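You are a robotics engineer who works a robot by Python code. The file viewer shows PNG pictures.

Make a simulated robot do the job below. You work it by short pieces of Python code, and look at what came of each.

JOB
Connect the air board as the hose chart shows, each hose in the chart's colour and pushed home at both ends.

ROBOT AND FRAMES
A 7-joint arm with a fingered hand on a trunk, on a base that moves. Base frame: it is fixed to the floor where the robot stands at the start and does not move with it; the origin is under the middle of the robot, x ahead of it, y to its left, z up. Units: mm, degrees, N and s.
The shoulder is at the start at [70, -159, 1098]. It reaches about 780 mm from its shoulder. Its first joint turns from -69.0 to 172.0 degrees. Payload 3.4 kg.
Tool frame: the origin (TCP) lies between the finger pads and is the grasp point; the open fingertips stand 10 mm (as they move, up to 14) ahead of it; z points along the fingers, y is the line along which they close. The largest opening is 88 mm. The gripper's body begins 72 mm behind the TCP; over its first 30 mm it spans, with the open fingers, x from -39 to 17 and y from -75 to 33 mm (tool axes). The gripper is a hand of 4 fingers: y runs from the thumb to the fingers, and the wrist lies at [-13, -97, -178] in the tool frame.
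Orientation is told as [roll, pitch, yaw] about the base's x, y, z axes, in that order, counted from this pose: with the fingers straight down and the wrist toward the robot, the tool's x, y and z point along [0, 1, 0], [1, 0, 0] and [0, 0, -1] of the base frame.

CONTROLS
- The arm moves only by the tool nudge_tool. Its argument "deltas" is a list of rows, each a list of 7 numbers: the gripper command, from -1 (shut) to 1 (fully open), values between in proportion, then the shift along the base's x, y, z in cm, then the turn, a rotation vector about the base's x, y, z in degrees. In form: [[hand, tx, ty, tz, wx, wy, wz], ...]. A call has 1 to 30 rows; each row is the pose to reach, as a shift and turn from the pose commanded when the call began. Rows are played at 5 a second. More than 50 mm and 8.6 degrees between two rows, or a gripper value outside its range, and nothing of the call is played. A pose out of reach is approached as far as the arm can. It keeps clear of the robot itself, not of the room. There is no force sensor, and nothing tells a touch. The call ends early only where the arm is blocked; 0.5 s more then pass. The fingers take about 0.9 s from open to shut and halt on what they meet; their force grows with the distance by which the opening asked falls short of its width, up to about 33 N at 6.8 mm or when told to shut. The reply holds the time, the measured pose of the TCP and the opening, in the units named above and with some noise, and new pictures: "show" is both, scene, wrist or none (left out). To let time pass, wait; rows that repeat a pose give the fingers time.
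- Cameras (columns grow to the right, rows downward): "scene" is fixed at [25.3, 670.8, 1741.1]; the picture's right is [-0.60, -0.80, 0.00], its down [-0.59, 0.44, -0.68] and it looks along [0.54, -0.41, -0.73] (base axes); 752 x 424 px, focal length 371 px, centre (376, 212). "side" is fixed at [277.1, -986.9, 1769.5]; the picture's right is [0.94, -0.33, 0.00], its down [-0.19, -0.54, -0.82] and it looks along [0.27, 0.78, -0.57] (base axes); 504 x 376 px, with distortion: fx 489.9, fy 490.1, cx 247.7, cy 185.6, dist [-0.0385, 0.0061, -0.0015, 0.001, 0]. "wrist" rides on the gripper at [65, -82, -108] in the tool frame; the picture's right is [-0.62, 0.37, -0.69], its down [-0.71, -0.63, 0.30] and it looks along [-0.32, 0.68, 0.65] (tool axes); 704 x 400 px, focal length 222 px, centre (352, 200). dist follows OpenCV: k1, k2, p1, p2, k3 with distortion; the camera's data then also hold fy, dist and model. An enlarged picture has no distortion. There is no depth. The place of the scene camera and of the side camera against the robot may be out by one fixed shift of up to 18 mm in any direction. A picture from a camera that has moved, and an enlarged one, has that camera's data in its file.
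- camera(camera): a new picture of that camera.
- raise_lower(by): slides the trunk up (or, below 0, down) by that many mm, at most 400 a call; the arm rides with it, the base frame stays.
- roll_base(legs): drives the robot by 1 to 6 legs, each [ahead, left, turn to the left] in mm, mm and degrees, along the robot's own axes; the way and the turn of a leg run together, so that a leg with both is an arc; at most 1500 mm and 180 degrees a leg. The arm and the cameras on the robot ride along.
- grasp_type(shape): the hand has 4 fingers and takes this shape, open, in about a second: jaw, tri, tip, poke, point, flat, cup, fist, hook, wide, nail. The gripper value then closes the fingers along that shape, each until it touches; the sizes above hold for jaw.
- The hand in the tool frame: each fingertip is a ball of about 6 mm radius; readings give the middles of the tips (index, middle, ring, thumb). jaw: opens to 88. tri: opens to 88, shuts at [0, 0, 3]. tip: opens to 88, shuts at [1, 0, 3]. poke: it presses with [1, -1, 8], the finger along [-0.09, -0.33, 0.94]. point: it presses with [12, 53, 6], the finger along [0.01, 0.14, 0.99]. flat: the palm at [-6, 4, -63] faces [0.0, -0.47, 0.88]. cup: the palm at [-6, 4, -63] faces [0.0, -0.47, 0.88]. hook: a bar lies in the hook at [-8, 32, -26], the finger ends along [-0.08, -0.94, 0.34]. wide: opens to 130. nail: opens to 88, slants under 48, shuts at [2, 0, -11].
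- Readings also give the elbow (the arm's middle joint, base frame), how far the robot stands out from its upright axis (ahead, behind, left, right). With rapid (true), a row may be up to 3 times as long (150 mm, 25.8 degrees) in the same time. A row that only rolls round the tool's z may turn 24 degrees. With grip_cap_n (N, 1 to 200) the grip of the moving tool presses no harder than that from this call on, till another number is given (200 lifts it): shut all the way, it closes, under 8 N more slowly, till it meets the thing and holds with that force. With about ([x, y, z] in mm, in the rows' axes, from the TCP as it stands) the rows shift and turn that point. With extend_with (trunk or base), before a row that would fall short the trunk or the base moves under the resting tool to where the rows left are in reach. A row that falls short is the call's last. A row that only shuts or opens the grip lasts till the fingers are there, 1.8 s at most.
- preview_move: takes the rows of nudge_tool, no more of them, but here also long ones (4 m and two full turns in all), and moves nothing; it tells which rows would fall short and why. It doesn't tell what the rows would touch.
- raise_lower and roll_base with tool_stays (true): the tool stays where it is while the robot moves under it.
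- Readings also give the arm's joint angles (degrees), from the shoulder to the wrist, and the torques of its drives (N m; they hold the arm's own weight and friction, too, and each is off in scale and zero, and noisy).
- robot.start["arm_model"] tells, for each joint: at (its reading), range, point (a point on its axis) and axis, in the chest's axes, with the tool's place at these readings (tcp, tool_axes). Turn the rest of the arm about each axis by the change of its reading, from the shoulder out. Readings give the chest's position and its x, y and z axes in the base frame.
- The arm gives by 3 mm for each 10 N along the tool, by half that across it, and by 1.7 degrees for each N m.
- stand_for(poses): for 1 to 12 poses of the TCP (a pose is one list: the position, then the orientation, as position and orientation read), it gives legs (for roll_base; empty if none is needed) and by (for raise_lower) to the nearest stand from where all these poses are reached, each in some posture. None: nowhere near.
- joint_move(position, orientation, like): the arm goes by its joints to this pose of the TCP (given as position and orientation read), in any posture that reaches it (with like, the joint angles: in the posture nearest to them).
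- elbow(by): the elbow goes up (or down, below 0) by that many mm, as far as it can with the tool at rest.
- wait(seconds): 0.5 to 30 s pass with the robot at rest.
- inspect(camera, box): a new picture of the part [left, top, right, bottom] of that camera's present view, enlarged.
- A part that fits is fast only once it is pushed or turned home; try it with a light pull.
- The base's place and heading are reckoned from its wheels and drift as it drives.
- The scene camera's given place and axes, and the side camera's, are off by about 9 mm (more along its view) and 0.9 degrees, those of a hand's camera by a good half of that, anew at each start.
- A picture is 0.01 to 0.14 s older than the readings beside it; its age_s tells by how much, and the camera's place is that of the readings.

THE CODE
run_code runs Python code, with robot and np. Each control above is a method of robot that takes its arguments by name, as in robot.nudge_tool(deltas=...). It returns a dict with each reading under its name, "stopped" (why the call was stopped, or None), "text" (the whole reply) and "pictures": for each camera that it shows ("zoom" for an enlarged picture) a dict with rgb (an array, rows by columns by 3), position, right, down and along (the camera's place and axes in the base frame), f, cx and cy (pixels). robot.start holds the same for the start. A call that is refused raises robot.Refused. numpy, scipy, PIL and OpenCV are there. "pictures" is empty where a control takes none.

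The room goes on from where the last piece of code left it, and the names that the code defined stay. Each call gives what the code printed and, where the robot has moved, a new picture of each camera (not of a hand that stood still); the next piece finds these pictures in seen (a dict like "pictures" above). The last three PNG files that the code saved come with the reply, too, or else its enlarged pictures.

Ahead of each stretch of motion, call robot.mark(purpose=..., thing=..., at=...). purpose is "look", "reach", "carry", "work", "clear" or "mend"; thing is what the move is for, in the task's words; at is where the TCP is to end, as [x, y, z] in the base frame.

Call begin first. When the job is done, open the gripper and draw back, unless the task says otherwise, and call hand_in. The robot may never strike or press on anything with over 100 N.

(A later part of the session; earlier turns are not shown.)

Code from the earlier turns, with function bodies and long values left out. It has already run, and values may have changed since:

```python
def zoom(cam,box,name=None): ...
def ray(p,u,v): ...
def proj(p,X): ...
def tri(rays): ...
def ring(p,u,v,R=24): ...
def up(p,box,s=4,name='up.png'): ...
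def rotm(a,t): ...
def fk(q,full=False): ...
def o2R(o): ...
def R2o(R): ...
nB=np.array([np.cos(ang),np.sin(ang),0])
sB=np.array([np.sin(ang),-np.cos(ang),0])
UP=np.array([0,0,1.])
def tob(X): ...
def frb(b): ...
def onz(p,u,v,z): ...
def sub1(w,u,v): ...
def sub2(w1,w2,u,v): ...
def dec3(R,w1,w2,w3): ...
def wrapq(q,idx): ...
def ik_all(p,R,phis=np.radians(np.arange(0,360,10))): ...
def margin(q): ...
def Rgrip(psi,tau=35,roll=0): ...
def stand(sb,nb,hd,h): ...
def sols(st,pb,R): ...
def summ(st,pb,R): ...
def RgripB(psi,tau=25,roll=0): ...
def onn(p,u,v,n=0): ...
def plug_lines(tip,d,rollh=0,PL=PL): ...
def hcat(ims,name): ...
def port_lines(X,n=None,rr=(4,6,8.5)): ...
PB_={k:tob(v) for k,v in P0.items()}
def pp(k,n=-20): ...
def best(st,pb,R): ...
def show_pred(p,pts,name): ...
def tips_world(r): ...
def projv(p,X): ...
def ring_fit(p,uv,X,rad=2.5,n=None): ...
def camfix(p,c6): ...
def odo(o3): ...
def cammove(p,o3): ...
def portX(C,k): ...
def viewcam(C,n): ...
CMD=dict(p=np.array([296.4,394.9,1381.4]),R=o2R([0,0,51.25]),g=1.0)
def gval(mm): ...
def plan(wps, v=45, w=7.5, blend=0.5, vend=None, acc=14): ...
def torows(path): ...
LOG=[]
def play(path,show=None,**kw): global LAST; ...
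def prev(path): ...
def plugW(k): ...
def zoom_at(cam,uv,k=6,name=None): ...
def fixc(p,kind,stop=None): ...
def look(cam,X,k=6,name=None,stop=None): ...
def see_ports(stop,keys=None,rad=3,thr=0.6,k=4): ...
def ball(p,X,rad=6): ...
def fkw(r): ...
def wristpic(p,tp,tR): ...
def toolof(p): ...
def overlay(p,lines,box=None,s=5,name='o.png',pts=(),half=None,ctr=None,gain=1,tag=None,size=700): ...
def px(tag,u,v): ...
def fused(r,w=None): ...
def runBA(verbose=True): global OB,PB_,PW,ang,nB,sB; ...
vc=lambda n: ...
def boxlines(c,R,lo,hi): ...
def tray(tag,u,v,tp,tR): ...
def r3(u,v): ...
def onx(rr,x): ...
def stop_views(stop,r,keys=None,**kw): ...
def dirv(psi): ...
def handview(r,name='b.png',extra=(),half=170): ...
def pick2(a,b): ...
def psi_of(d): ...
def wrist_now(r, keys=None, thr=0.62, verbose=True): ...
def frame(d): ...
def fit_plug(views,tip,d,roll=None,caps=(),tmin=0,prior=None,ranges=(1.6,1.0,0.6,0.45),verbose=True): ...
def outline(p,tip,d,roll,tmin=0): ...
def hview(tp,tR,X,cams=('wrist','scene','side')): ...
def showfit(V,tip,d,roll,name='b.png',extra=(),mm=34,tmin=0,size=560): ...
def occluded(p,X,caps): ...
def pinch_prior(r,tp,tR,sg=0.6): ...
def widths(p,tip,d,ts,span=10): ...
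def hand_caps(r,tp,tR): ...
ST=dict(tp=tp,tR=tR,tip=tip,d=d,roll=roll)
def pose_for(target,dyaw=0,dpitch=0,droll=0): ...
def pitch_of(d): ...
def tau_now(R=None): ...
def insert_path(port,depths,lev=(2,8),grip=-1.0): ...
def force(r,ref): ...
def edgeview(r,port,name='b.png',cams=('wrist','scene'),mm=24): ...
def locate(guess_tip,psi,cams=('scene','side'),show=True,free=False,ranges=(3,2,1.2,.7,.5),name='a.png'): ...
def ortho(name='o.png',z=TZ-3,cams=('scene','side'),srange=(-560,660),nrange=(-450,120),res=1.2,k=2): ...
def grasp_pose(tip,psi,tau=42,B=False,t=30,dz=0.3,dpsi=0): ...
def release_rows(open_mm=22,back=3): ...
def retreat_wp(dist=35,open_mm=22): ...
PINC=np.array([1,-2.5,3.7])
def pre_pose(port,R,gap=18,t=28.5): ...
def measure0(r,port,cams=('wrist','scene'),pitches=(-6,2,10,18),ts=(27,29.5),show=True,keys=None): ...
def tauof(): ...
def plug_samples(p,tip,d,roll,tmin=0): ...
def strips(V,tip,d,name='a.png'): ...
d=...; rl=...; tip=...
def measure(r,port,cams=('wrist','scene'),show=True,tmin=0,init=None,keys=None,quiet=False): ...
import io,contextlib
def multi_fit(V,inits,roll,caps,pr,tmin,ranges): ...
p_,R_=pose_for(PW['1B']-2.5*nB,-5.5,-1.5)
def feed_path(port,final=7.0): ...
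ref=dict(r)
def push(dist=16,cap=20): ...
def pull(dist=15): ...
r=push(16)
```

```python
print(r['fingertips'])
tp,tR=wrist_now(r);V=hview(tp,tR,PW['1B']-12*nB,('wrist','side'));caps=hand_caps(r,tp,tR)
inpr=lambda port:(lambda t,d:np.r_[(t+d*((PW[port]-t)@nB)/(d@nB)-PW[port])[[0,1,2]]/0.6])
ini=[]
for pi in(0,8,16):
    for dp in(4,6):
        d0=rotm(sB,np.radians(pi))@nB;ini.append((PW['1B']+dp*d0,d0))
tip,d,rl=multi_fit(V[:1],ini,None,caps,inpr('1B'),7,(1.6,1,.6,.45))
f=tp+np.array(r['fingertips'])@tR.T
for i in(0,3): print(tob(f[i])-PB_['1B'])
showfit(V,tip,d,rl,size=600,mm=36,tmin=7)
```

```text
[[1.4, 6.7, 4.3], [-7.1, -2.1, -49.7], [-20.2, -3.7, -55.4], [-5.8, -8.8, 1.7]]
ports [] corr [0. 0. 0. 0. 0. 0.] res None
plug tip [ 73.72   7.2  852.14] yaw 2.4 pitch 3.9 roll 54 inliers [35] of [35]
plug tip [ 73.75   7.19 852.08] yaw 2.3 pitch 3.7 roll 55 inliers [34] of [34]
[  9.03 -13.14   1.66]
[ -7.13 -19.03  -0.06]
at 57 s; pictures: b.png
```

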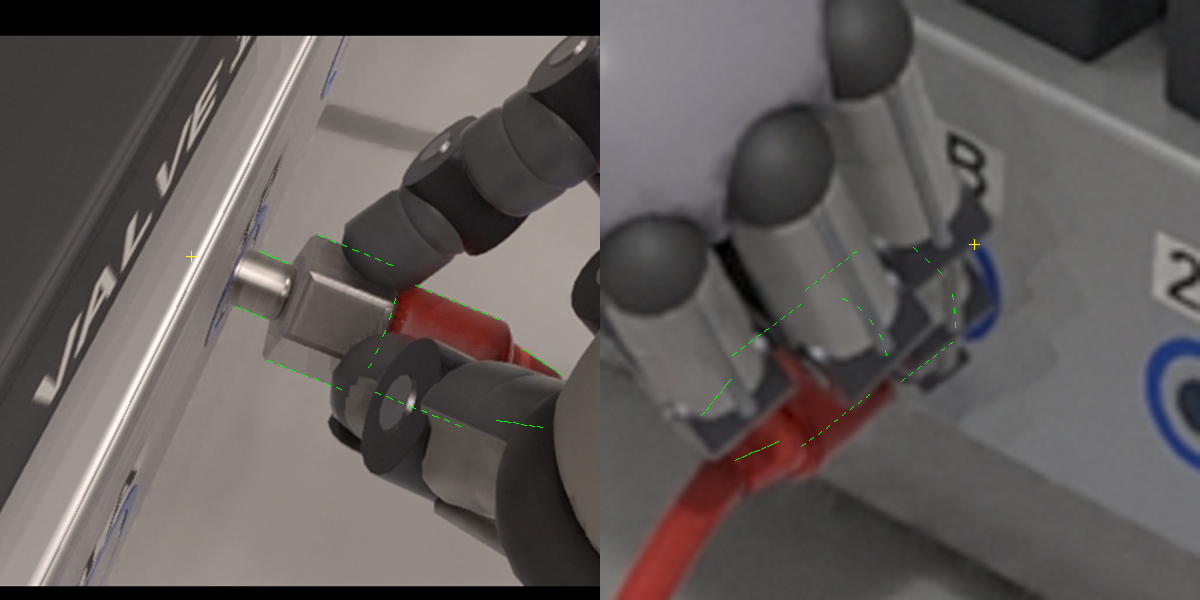

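```python
ini=[]
for pi in(6,10,14):
    for yw in(-3,2):
        d0=rotm(UP,np.radians(yw))@rotm(sB,np.radians(pi))@nB;ini.append((PW['1B']+6*d0,d0))
tip,d,rl=multi_fit(V,ini,None,caps,inpr('1B'),7,(1.6,1,.6,.45))
showfit(V,tip,d,rl,size=600,mm=36,tmin=7)
for l in LOG[-9:]: print(l[1]['clock'],l[1]['finger_gap'],l[1]['fingertips'][0],l[1]['fingertips'][3])
```

```text
plug tip [ 73.94   6.9  851.68] yaw 4.2 pitch 6.6 roll 3 inliers [31, 18] of [31, 22]
plug tip [ 73.92   6.94 851.71] yaw 4.2 pitch 6.7 roll 2 inliers [29, 20] of [29, 22]
39.2 3.9 [0.8, 7.9, 4.5] [2.9, -11.1, 1.8]
40.0 3.8 [1.0, 7.0, 3.6] [5.4, -12.1, 1.5]
40.8 16.6 [1.7, 11.7, 4.3] [4.0, -16.8, 2.8]
45.1 27.3 [0.4, 20.7, 4.1] [0.4, -20.7, 3.0]
46.0 4.9 [0.8, 10.4, 5.4] [0.4, -14.7, 2.8]
50.5 9.5 [0.9, 8.5, 2.9] [0.4, -15.0, 2.0]
53.0 6.8 [1.6, 9.6, 4.8] [1.0, -12.8, 3.3]
55.0 7.5 [1.6, 9.6, 4.8] [-0.5, -11.6, 1.8]
57.1 4.2 [1.4, 6.7, 4.3] [-5.8, -8.8, 1.7]
at 57 s; pictures: b.png
```

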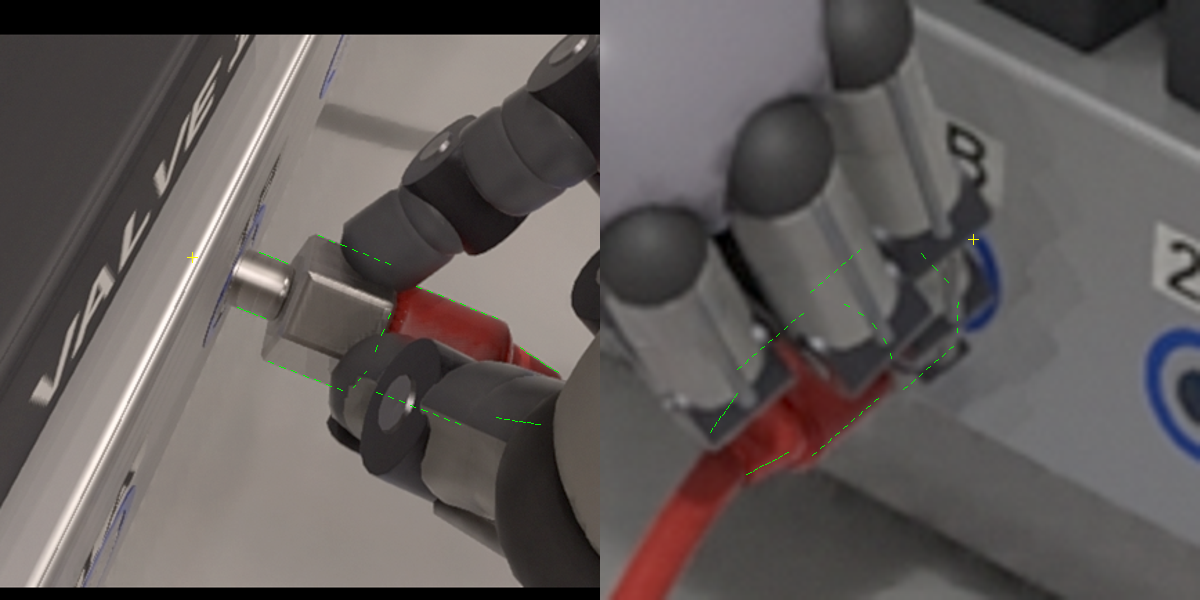

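```python
def pinch_cmd(Xw,R=None):
    R=CMD['R'] if R is None else R;return Xw-R@np.array([1,-2,3.5])
Gp=tip-33*d-0.8*UP;print(tob(Gp)-PB_['1B'],tob(pinch_cmd(Gp)),tob(CMD['p']))
robot.mark(purpose='mend',thing='red hose in port 1B',at=pinch_cmd(Gp).tolist())
c=CMD['p'].copy()
r=play([(c-4*nB+1.5*UP,CMD['R'],-1),(c-7*nB+2*UP,CMD['R'],-1),(c-7*nB+2*UP,CMD['R'],gval(20))]);print(r['fingertips'])
edgeview(r,'1B',cams=('wrist','side'),mm=32)
```

```text
[  1.37 -25.79  -5.12] [ 78.03 -28.7  849.52] [ 76.85 -10.43 854.17]
t 59.0 tcp [ 76.91 -16.53 854.5 ] err [ 0.06  0.89 -1.67] [0.   0.12 0.06] gap 23.1 q [77 41 73 75 47 92 -3] elbow [ 184. -265. 1135.] chest z 1194.0
[[-0.3, 16.6, 2.6], [-7.5, -2.6, -41.7], [-21.5, -6.2, -46.2], [0.4, -17.3, 2.8]]
at 59 s; pictures: scene, wrist, side, b.png
```

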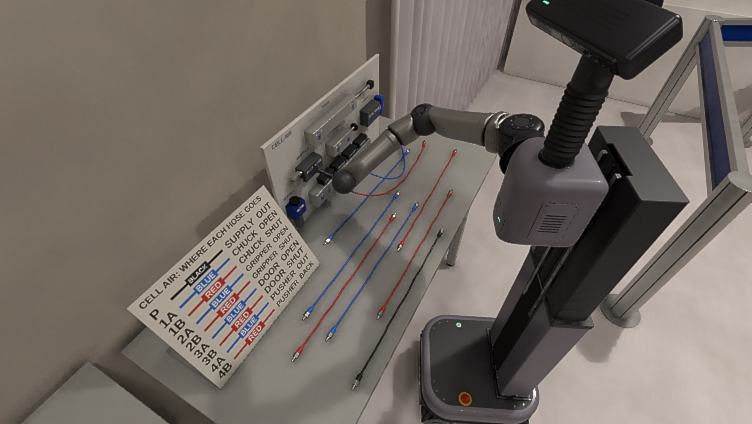

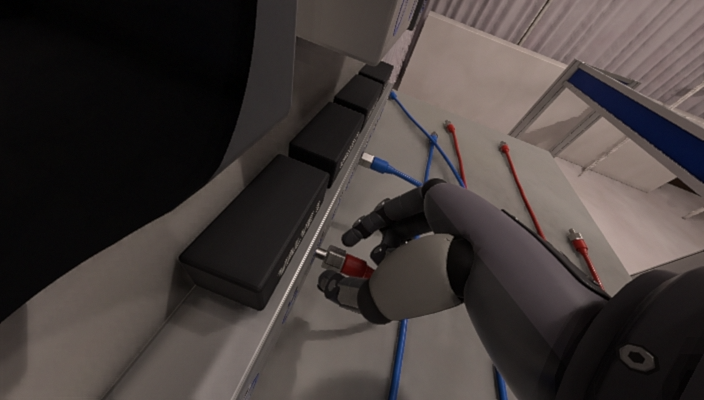

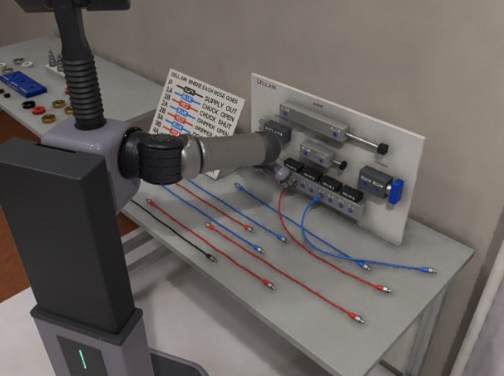

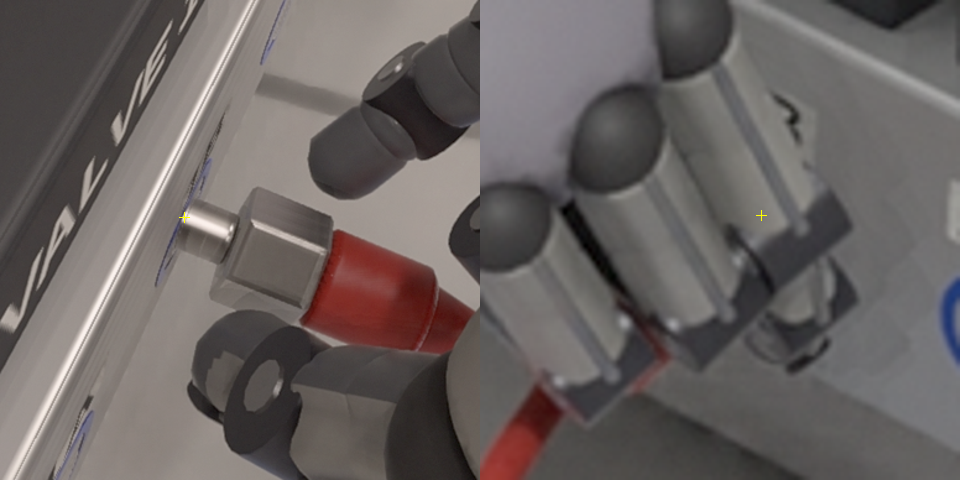

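```python
Rn=Rgrip(0,42);Gp=PW['1B']-25.5*nB+1.0*sB-4.0*UP
r=play(plan([(pinch_cmd(Gp,Rn),Rn,gval(20))],v=8,w=5))
ref=dict(r)
r=play([(CMD['p'],CMD['R'],-1)],grip_cap_n=24);print(r['fingertips'],force(r,ref))
tp,tR=wrist_now(r);V=hview(tp,tR,PW['1B']-14*nB,('wrist','side'));caps=hand_caps(r,tp,tR)
tip,d,rl=multi_fit(V,[(PW['1B']+7*x,x) for x in [rotm(sB,np.radians(a))@nB for a in(2,6,10)]],None,caps,inpr('1B'),7,(1.6,1,.6,.45))
f=tp+np.array(r['fingertips'])@tR.T
for i in(0,3): print(tob(f[i])-PB_['1B'])
showfit(V,tip,d,rl,size=520,mm=36,tmin=7)
```

```text
t 60.3 tcp [ 78.65 -27.97 849.7 ] err [ 0.71  0.62 -0.46] [ 0.    0.   -0.24] gap 23.0 q [76 44 69 85 36 91  8] elbow [ 204. -269. 1133.] chest z 1194.1
t 61.8 tcp [ 77.85 -28.24 849.1 ] err [-0.1   0.34 -1.06] [ 0.   -0.   -0.34] gap 6.7 q [76 44 68 85 36 91  8] elbow [ 199. -271. 1131.] chest z 1194.0
[[0.8, 6.3, 2.6], [-7.0, -2.9, -42.3], [-20.9, -5.7, -49.1], [0.0, -12.4, 2.0]] [-0.95 -0.65  1.65]
ports ['2A', '1A', '2B', 'P', '3B'] corr [ 0.32 -0.18 -0.08 -0.02 -0.01 -0.04] res 0.15951965404815385
plug tip [ 74.97   5.3  851.91] yaw 1.8 pitch -0.0 roll 5 inliers [50, 3] of [54, 4]
plug tip [ 75.28   5.71 852.76] yaw 1.1 pitch 4.7 roll 53 inliers [39, 5] of [45, 5]
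[  9.95 -25.97  -4.87]
[ -8.76 -26.86  -4.97]
at 62 s; pictures: scene, wrist, side, b.png
```

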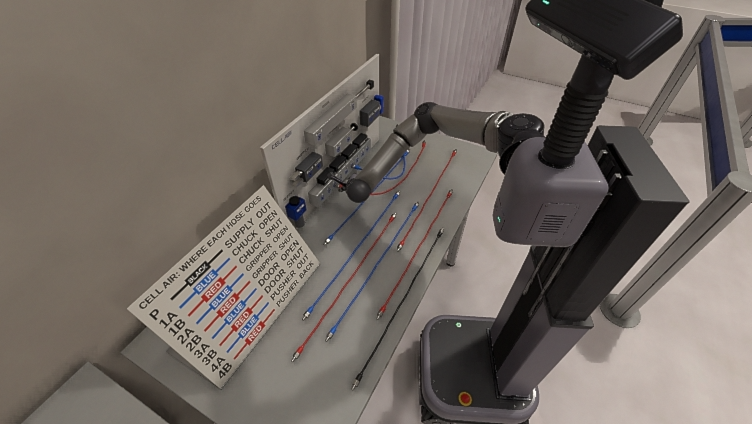

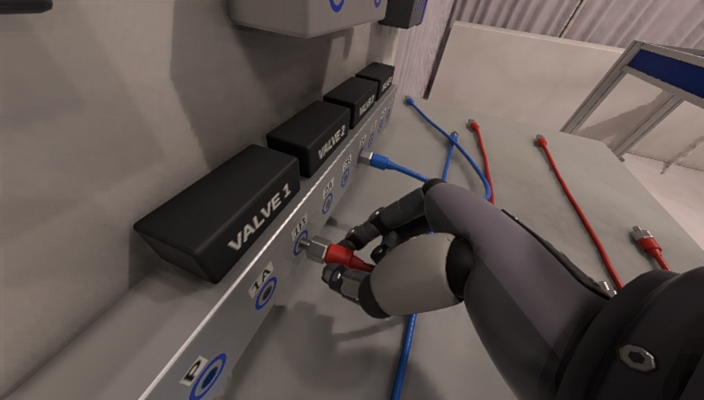

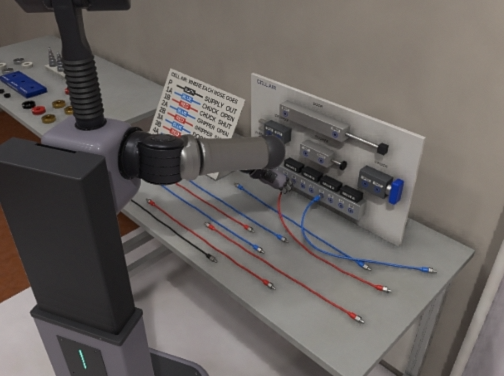

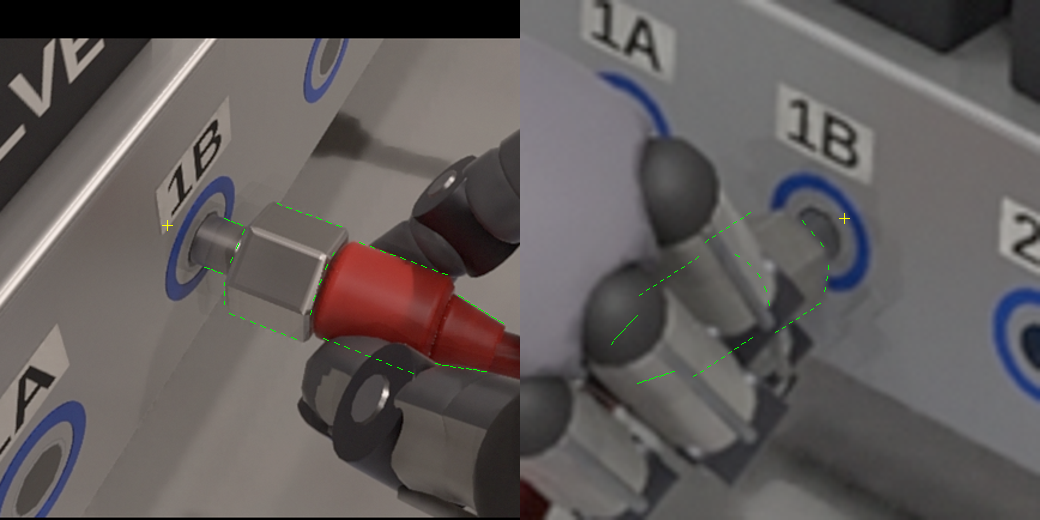

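```python
r=play([(CMD['p'],CMD['R'],gval(19))]);print(r['fingertips'])
def inport(r,port,cams=('wrist','side'),deps=(6,),show=True,pis=(0,5),mm=40,tmin=7):
    tp,tR=wrist_now(r);V=hview(tp,tR,PW[port]-20*nB,cams);caps=hand_caps(r,tp,tR)
    tip,d,rl=multi_fit(V,[(PW[port]+dp*x,x) for x in [rotm(sB,np.radians(a))@nB for a in pis] for dp in deps],None,caps,inpr(port),tmin,(1.6,1,.6,.45))
    f=tp+np.array(r['fingertips'])@tR.T;print('tips rel port',tob(f[0])-PB_[port],tob(f[3])-PB_[port],'tool err',tob(tp)-tob(CMD['p']))
    ST.update(tp=tp,tR=tR,tip=tip,d=d,roll=rl,V=V)
    if show: showfit(V,tip-8*d*0,d,rl,size=520,mm=mm,tmin=tmin)
inport(r,'1B')
```

```text
t 63.0 tcp [ 77.44 -27.49 848.5 ] err [-0.5   1.1  -1.66] [ 0.09  0.04 -0.24] gap 19.0 q [76 44 68 85 36 91  8] elbow [ 201. -267. 1132.] chest z 1194.1
[[-0.3, 15.7, 2.8], [-7.8, -3.0, -40.3], [-21.8, -6.6, -47.1], [0.0, -17.2, 2.4]]
ports ['2A', '1A', '2B', 'P', '3B'] corr [ 0.12 -0.    0.45 -0.04 -0.02 -0.05] res 0.2567886368078973
plug tip [ 74.87   4.73 852.12] yaw 1.7 pitch 1.1 roll 52 inliers [60, 3] of [63, 6]
plug tip [ 75.27   4.85 852.79] yaw -0.5 pitch 5.3 roll -22 inliers [29, 5] of [35, 6]
tips rel port [ 18.59 -26.76  -5.23] [-14.31 -26.66  -4.73] tool err [-0.12  0.25 -0.88]
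at 63 s; pictures: scene, wrist, side, b.png
```

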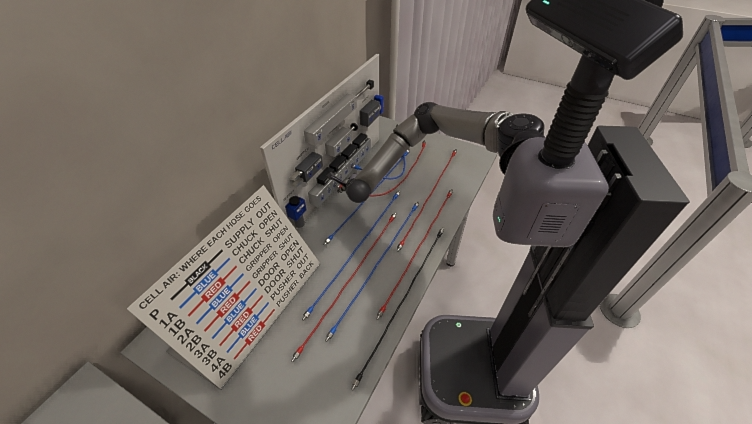

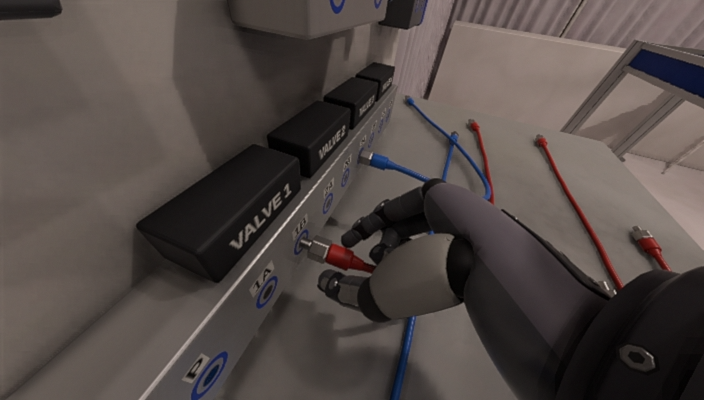

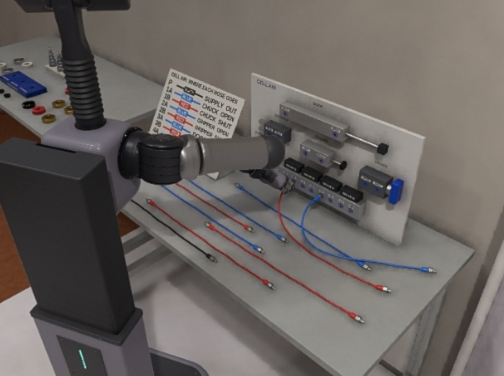

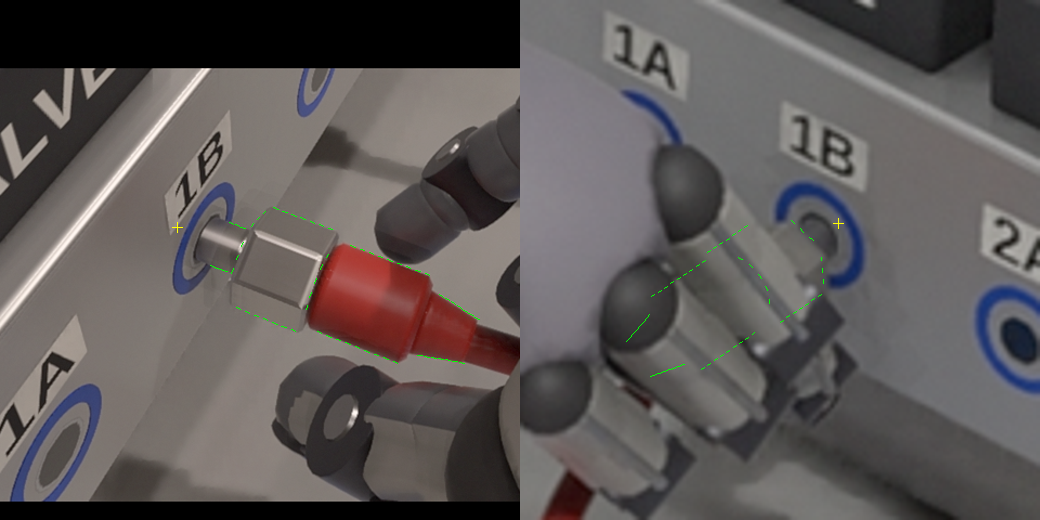

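```python
Gp=PW['1B']-41.5*nB+1.0*sB-0.6*UP
p_=pinch_cmd(Gp)+0.7*UP
r=play(plan([(p_,CMD['R'],gval(19))],v=10)+[(p_,CMD['R'],gval(7))],grip_cap_n=20);print(r['fingertips'])
inport(r,'1B',deps=(4.7,),pis=(1,))
```

```text
t 65.0 tcp [ 77.7  -44.88 852.2 ] err [-0.24 -0.3  -2.06] [ 0.09  0.04 -0.24] gap 5.4 q [76 46 68 90 36 93 10] elbow [ 204. -270. 1134.] chest z 1194.0
[[2.0, 9.4, 2.7], [-6.8, -2.8, -40.4], [-21.8, -6.6, -47.1], [-0.3, -9.8, 2.2]]
ports ['2A', '1A', '2B', 'P', '3B'] corr [ 0.38 -0.21 -0.13 -0.01 -0.   -0.02] res 0.14553521184933516
plug tip [ 74.8    5.1  852.38] yaw 3.4 pitch 4.7 roll 65 inliers [53, 7] of [55, 8]
tips rel port [ 12.45 -41.14   0.08] [ -6.76 -43.1   -1.09] tool err [ 0.04  0.19 -1.29]
at 65 s; pictures: scene, wrist, side, b.png
```

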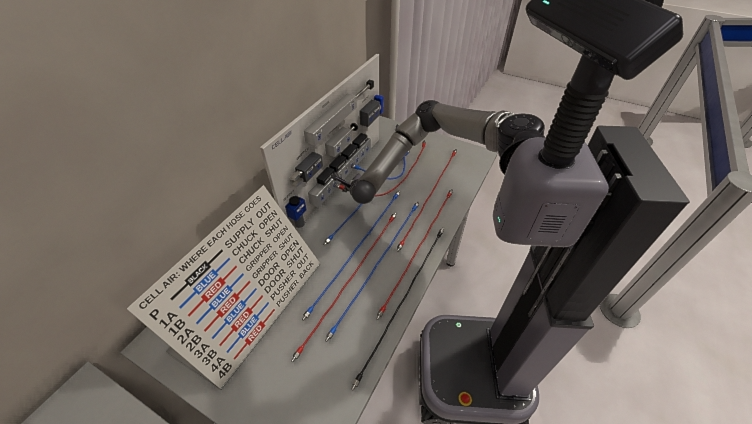

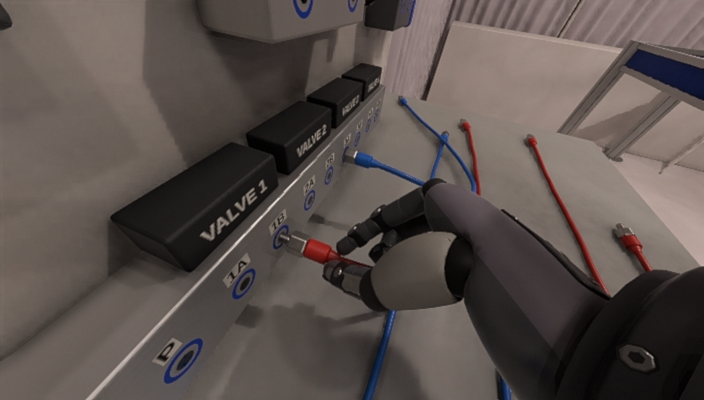

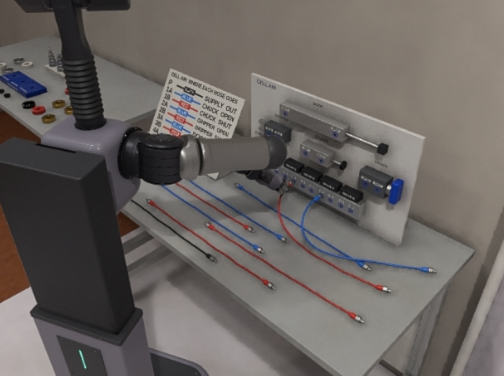

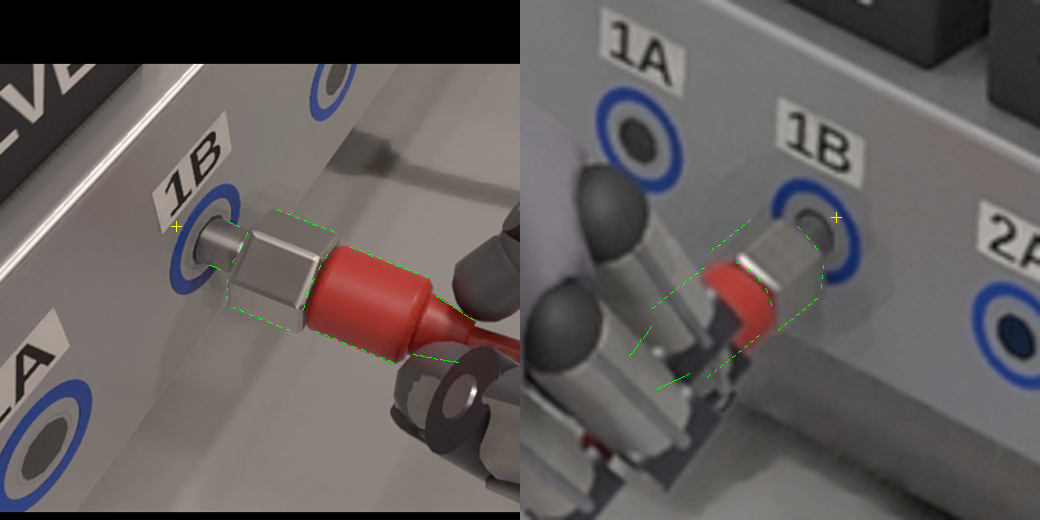

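```python
robot.mark(purpose='work',thing='red hose into port 1B',at=(PW['1B']-33*nB).tolist())
c=CMD['p'].copy();ref=dict(r)
r=play([(c+nB*x-sB*min(1.5,x/6),CMD['R'],CMD['g']) for x in(3,7,11,15,18,21)]);print('F',force(r,ref),r['fingertips'])
inport(r,'1B',deps=(7,9.5,12),pis=(2,),tmin=12)
```

```text
t 66.7 tcp [ 77.87 -24.58 853.1 ] err [ 1.42 -0.99 -1.16] [ 0.09  0.04 -0.24] gap 10.3 q [77 44 68 84 37 91  7] elbow [ 198. -268. 1135.] chest z 1194.0
F [-0.67  2.74 -1.23] [[1.1, 9.4, 3.3], [-7.9, -2.7, -39.5], [-21.8, -6.6, -47.1], [0.9, -10.8, 1.5]]
ports ['1A', '2A', '2B', 'P'] corr [-0.35 -0.13  0.33 -0.01 -0.01 -0.06] res 0.1597022702941331
plug tip [ 74.58   4.68 852.97] yaw 0.2 pitch 3.6 roll -10 inliers [34, 7] of [36, 7]
plug tip [ 75.05   9.87 853.24] yaw -0.3 pitch 4.0 roll 14 inliers [28, 8] of [31, 8]
tips rel port [ 11.12 -21.68   0.43] [ -9.09 -22.93   1.63] tool err [ 0.2  -1.07  0.11]
at 67 s; pictures: scene, wrist, side, b.png
```

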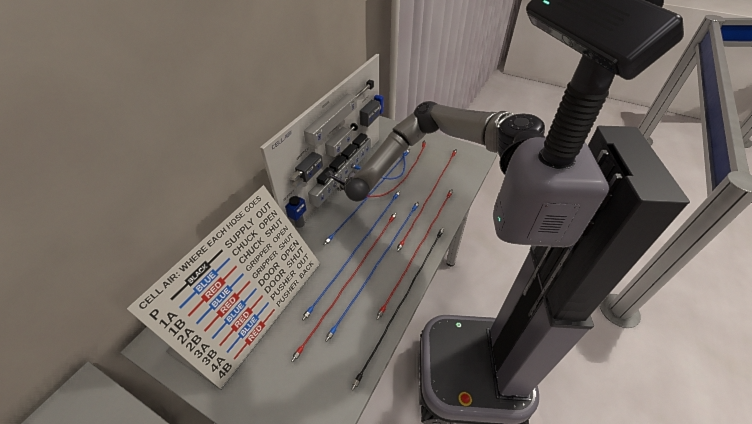

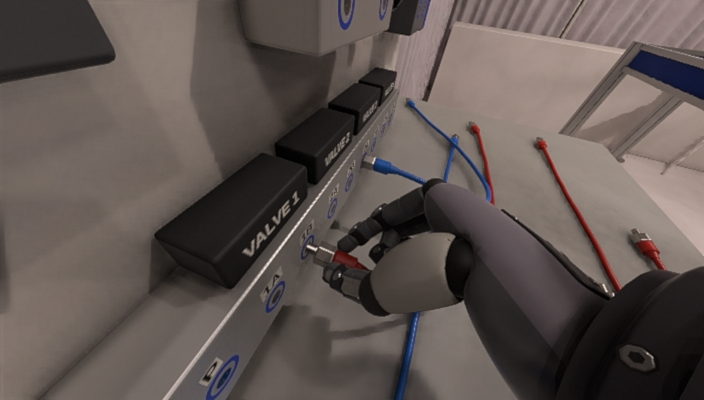

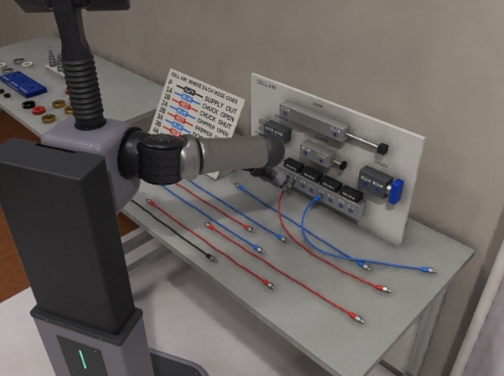

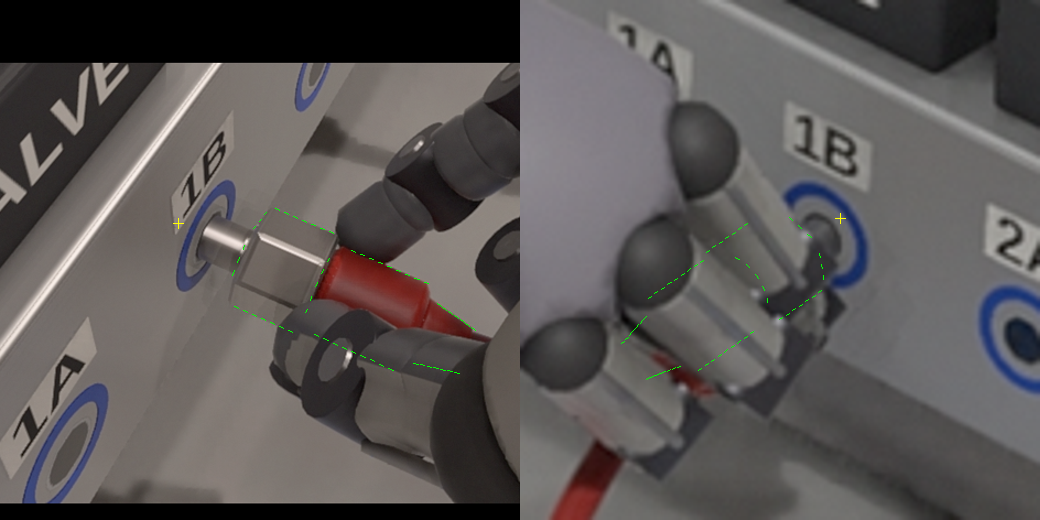

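```python
r=play([(CMD['p']-1.2*UP,CMD['R'],CMD['g']),(CMD['p']-1.2*UP,CMD['R'],-1)],grip_cap_n=24);print('F',force(r,ref),r['fingertips'])
inport(r,'1B',deps=(4.7,),pis=(0,4))
```

```text
t 72.0 tcp [ 76.3  -25.04 853.7 ] err [-0.14 -1.45  0.64] [ 0.09  0.04 -0.24] gap 5.6 q [77 44 68 84 37 90  7] elbow [ 198. -268. 1135.] chest z 1194.6
F [-0.51  3.51 -2.15] [[1.9, 9.3, 4.3], [-7.9, -2.7, -39.5], [-21.8, -6.6, -47.1], [0.3, -10.3, 3.5]]
ports ['1A', '2A', '2B', 'P'] corr [-0.24 -0.37 -0.02 -0.02 -0.01 -0.04] res 0.20609759199220434
plug tip [ 74.81   4.86 852.96] yaw -0.3 pitch 5.8 roll 9 inliers [33, 6] of [36, 7]
plug tip [ 74.82   4.15 851.8 ] yaw 0.2 pitch 0.1 roll 21 inliers [30, 5] of [33, 5]
tips rel port [ 11.14 -20.38  -0.48] [ -8.47 -22.01  -0.96] tool err [ 0.32 -1.04  0.61]
at 72 s; pictures: scene, wrist, side, b.png
```

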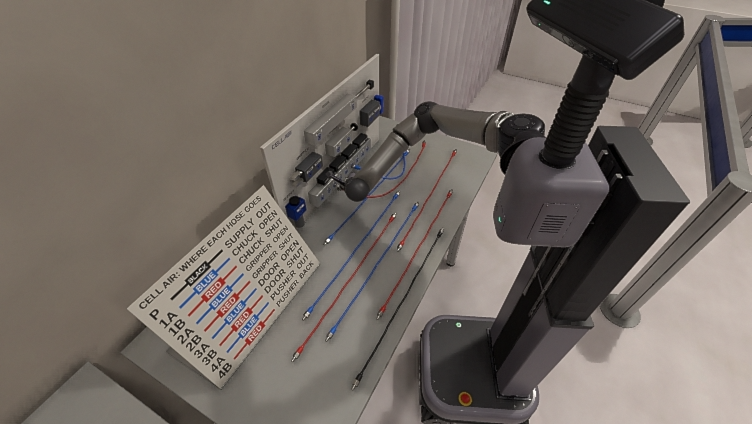

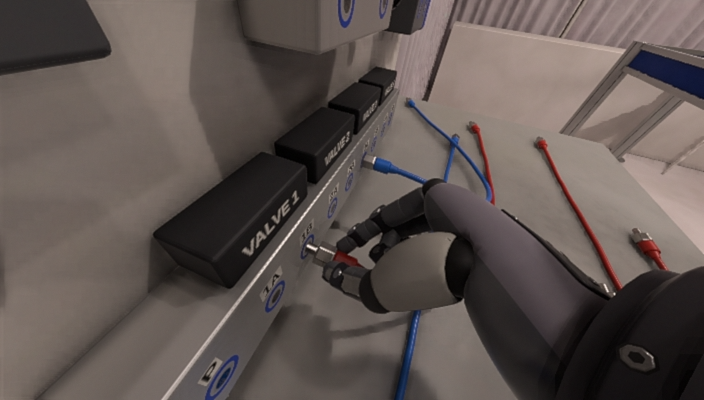

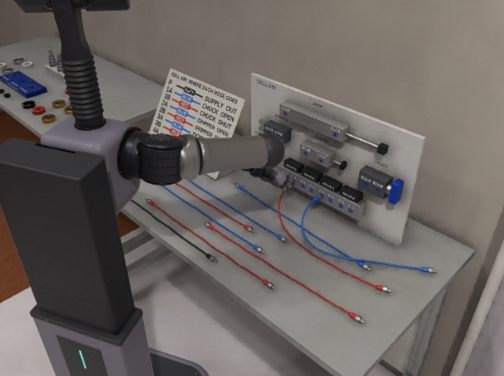

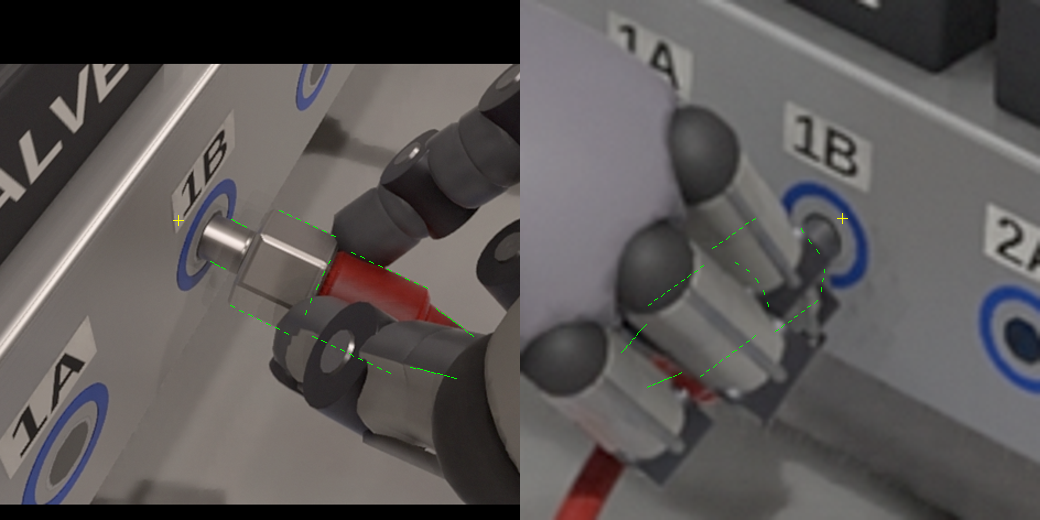

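```python
c=CMD['p'].copy()
r=play([(c+nB*x,CMD['R'],-1) for x in(4,9,14,16.5)]);print('F',force(r,ref),r['fingertips'])
edgeview(r,'1B',cams=('wrist','side'),mm=32)
```

```text
t 73.3 tcp [ 75.12  -9.75 854.8 ] err [-1.33 -2.66  1.74] [ 0.    0.   -0.24] gap 7.1 q [77 43 68 80 38 88  5] elbow [ 194. -265. 1133.] chest z 1194.8
F [ 0.41  8.7  -6.22] [[1.2, 8.9, 3.3], [-7.9, -2.7, -39.5], [-21.8, -6.6, -47.1], [-0.1, -10.5, 3.3]]
at 73 s; pictures: scene, wrist, side, b.png
```

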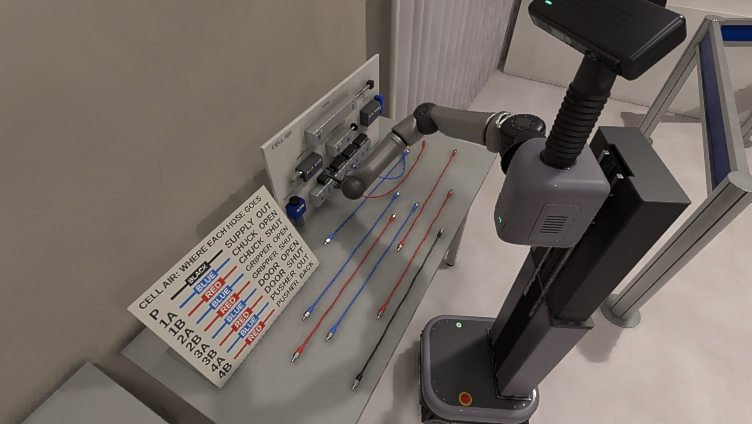

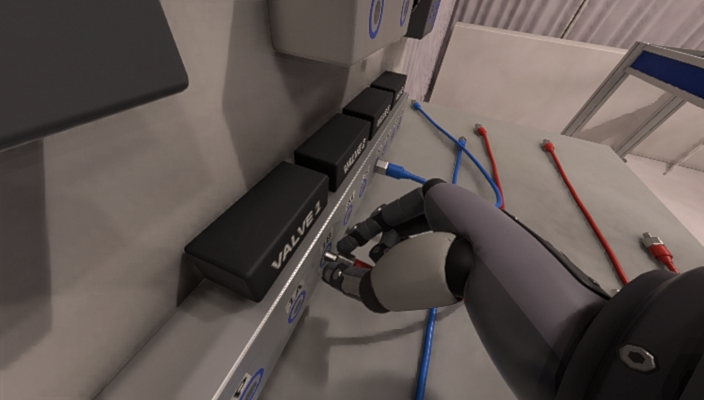

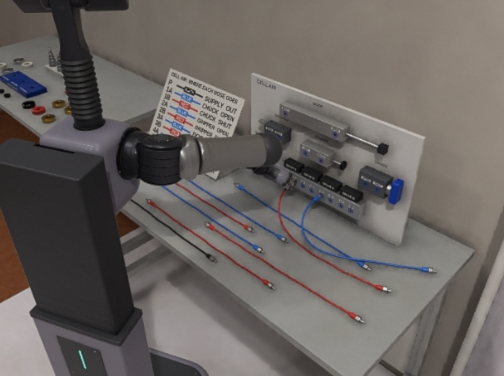

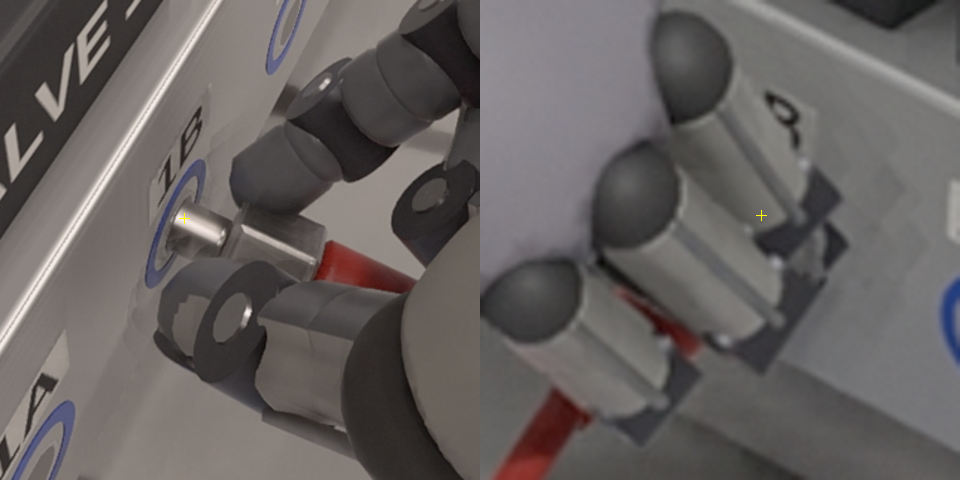

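```python
for c_,l in LOG:
    f=np.array(l['fingertips']);print('%5.1f g%5.2f gap %5.1f dist %5.1f'%(l['clock'],c_['g'],l['finger_gap'],np.linalg.norm(f[0]-f[3])),f[0],f[3],'mid z',f[1][2],'ring z',f[2][2],'tcp',tob(l['position']))
print(r['text'])
```

```text
10.5 g-0.27 gap  32.2 dist  44.9 [ 6.6 22.2  3.2] [ -0.5 -22.1   2. ] mid z 3.9 ring z -46.9 tcp [ -2.31 -86.71 860.2 ]
 13.3 g-0.36 gap  26.0 dist  22.5 [ 0.7  9.  -0.1] [  0.8 -13.5  -0.2] mid z -40.6 ring z -46.9 tcp [-14.57 -61.09 830.2 ]
 14.3 g-0.09 gap  39.0 dist  52.0 [ 0.  25.6  4.4] [  0.4 -26.3   1.9] mid z -40.0 ring z -45.4 tcp [-22.03 -38.6  809.6 ]
 15.5 g-0.23 gap  33.2 dist  44.7 [ 1.2 22.3  2.9] [  1.4 -22.4   2.3] mid z -38.5 ring z -45.4 tcp [-22.2  -33.51 791.2 ]
 17.8 g-1.00 gap   6.7 dist  17.9 [ 0.5 10.   2.3] [ 1.6 -7.8  1.5] mid z -45.5 ring z -50.8 tcp [-22.34 -33.33 790.7 ]
 21.6 g-1.00 gap   0.0 dist  17.0 [ 3.5 -9.4 -1.3] [-5.3  5.2 -1.5] mid z -41.1 ring z -46.5 tcp [190.51 -58.8  852.9 ]
 25.7 g-0.27 gap  31.5 dist  44.9 [ 0.4 22.3  3.7] [  0.9 -22.6   1.9] mid z -40.3 ring z -46.5 tcp [-21.44 -45.8  790.9 ]
 26.9 g-1.00 gap   5.7 dist  21.9 [1.8 8.2 5.8] [  1.2 -13.5   3. ] mid z -40.3 ring z -46.5 tcp [-21.98 -45.31 790.8 ]
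 28.5 g-1.00 gap   6.6 dist  21.1 [1.5 7.6 4. ] [  1.2 -13.5   3. ] mid z -47.0 ring z -52.9 tcp [-22.61 -56.36 817.8 ]
 32.5 g-1.00 gap   5.4 dist  22.4 [0.8 7.9 4.5] [  1.6 -14.4   3.1] mid z -46.7 ring z -52.2 tcp [193.94 -57.25 851.9 ]
 33.7 g-1.00 gap   5.4 dist  22.4 [0.8 7.9 4.5] [  1.6 -14.4   3.1] mid z -46.7 ring z -52.2 tcp [192.2  -34.23 851.8 ]
 35.2 g-1.00 gap   5.6 dist  21.0 [0.8 7.9 4.5] [ -0.3 -12.9   1.5] mid z -46.4 ring z -54.0 tcp [193.57 -24.88 855.5 ]
 36.7 g-1.00 gap   4.8 dist  20.2 [0.8 7.9 4.5] [ -0.9 -12.1   1.9] mid z -48.6 ring z -55.5 tcp [194.38 -20.04 855.3 ]
 38.1 g-1.00 gap   3.9 dist  19.9 [0.8 7.9 4.5] [ -0.9 -11.7   1.6] mid z -48.6 ring z -55.5 tcp [193.98 -14.94 855.5 ]
 39.2 g-1.00 gap   3.9 dist  19.3 [0.8 7.9 4.5] [  2.9 -11.1   1.8] mid z -48.6 ring z -55.5 tcp [191.73 -18.18 855.4 ]
 40.0 g-1.00 gap   3.8 dist  19.7 [1.  7.  3.6] [  5.4 -12.1   1.5] mid z -48.6 ring z -55.5 tcp [192.53 -18.58 853.3 ]
 40.8 g-0.45 gap  16.6 dist  28.6 [ 1.7 11.7  4.3] [  4.  -16.8   2.8] mid z -48.1 ring z -53.5 tcp [194.47 -19.86 854.6 ]
 45.1 g-0.32 gap  27.3 dist  41.4 [ 0.4 20.7  4.1] [  0.4 -20.7   3. ] mid z -40.8 ring z -45.9 tcp [  52.6  -138.94  789.7 ]
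 46.0 g-1.00 gap   4.9 dist  25.2 [ 0.8 10.4  5.4] [  0.4 -14.7   2.8] mid z -40.8 ring z -45.9 tcp [  52.92 -139.21  789.5 ]
 50.5 g-1.00 gap   9.5 dist  23.5 [0.9 8.5 2.9] [  0.4 -15.    2. ] mid z -44.8 ring z -51.4 tcp [ 78.49 -48.72 853.6 ]
 53.0 g-1.00 gap   6.8 dist  22.5 [1.6 9.6 4.8] [  1.  -12.8   3.3] mid z -46.7 ring z -51.4 tcp [ 78.34 -34.72 847.6 ]
 55.0 g-1.00 gap   7.5 dist  21.5 [1.6 9.6 4.8] [ -0.5 -11.6   1.8] mid z -48.7 ring z -53.8 tcp [ 77.18 -28.03 853.6 ]
 57.1 g-1.00 gap   4.2 dist  17.3 [1.4 6.7 4.3] [-5.8 -8.8  1.7] mid z -49.7 ring z -55.4 tcp [ 76.78 -17.03 857.8 ]
 59.0 g-0.55 gap  23.1 dist  33.9 [-0.3 16.6  2.6] [  0.4 -17.3   2.8] mid z -41.7 ring z -46.2 tcp [ 76.91 -16.53 854.5 ]
 60.3 g-0.55 gap  23.0 dist  33.9 [-0.3 16.6  2.6] [ -0.1 -17.3   2. ] mid z -39.3 ring z -46.2 tcp [ 78.65 -27.97 849.7 ]
 61.8 g-1.00 gap   6.7 dist  18.7 [0.8 6.3 2.6] [  0.  -12.4   2. ] mid z -42.3 ring z -49.1 tcp [ 77.85 -28.24 849.1 ]
 63.0 g-0.57 gap  19.0 dist  32.9 [-0.3 15.7  2.8] [  0.  -17.2   2.4] mid z -40.3 ring z -47.1 tcp [ 77.44 -27.49 848.5 ]
 65.0 g-0.84 gap   5.4 dist  19.3 [2.  9.4 2.7] [-0.3 -9.8  2.2] mid z -40.4 ring z -47.1 tcp [ 77.7  -44.88 852.2 ]
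 66.7 g-0.84 gap  10.3 dist  20.3 [1.1 9.4 3.3] [  0.9 -10.8   1.5] mid z -39.5 ring z -47.1 tcp [ 77.87 -24.58 853.1 ]
 72.0 g-1.00 gap   5.6 dist  19.7 [1.9 9.3 4.3] [  0.3 -10.3   3.5] mid z -39.5 ring z -47.1 tcp [ 76.3  -25.04 853.7 ]
 73.3 g-1.00 gap   7.1 dist  19.4 [1.2 8.9 3.3] [ -0.1 -10.5   3.3] mid z -39.5 ring z -47.1 tcp [ 75.12  -9.75 854.8 ]
clock: 73.3
position: [866.2, 234.8, 854.8]
orientation: [42.0, 0.0, -64.1]
finger_gap: 7.1
shape: tip
fingertips: [[1.2, 8.9, 3.3], [-7.9, -2.7, -39.5], [-21.8, -6.6, -47.1], [-0.1, -10.5, 3.3]]
joint angles: [76.8, 42.8, 68.5, 80.0, 37.5, 88.5, 5.2]
joint torques: [10.7, 1.22, 3.86, -1.55, -0.83, -0.55, -0.09]
elbow: [689.7, 15.5, 1133.2]
joints allow a turn about the tool's z of: [190.0, -330.0]
trunk travel left (down, up): [-816.0, 24.0]
robot x, y, heading: [251.0, 4.2, 51.3]
stands out: [593.0, 255.0, 260.0, 402.0]
chest position: [250.9, -0.7, 1194.8]
chest axes: [[0.6266, 0.7793, 0.0014], [-0.7793, 0.6266, 0.0002], [-0.0008, -0.0012, 1.0]]
at 73 s; pictures: none, as the robot has not moved
```

```python
robot.mark(purpose='mend',thing='red hose in port 1B',at=(PW['1B']-31*nB).tolist())
c=CMD['p'].copy()
r=play([(c-3*nB+1*UP,CMD['R'],-1),(c-3*nB+1*UP,CMD['R'],gval(20))])
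Gp=PW['1B']-28.5*nB+0.8*sB-1.3*UP
r=play(plan([(pinch_cmd(Gp),CMD['R'],gval(20))],v=8));print(r['fingertips'])
inport(r,'1B',deps=(4.7,),pis=(0,4))
```

```text
t 74.4 tcp [ 76.05  -9.21 852.2 ] err [-0.39  0.88 -1.86] [-0.13  0.05 -0.24] gap 20.2 q [77 43 68 80 37 88  5] elbow [ 190. -267. 1132.] chest z 1194.6
t 75.9 tcp [ 77.47 -31.51 853.4 ] err [-0.27  0.07  0.54] [-0.13  0.05 -0.24] gap 20.3 q [77 45 68 86 37 91  8] elbow [ 202. -267. 1133.] chest z 1194.6
[[-0.2, 14.9, 3.7], [-8.1, -2.9, -39.5], [-21.8, -6.6, -47.1], [0.7, -17.7, 2.1]]
ports ['2A', '1A', '2B', 'P', '3B'] corr [ 0.64 -0.37 -0.21  0.01  0.01  0.01] res 0.09670279762673319
plug tip [ 74.59   4.49 852.78] yaw 1.3 pitch 4.7 roll -8 inliers [50, 8] of [60, 8]
plug tip [ 75.44   4.   851.64] yaw -1.2 pitch 1.1 roll 11 inliers [44, 8] of [50, 9]
tips rel port [ 17.72 -28.79  -2.46] [-14.88 -29.04  -0.69] tool err [ 0.01  0.54 -0.22]
at 76 s; pictures: scene, wrist, side, b.png
```

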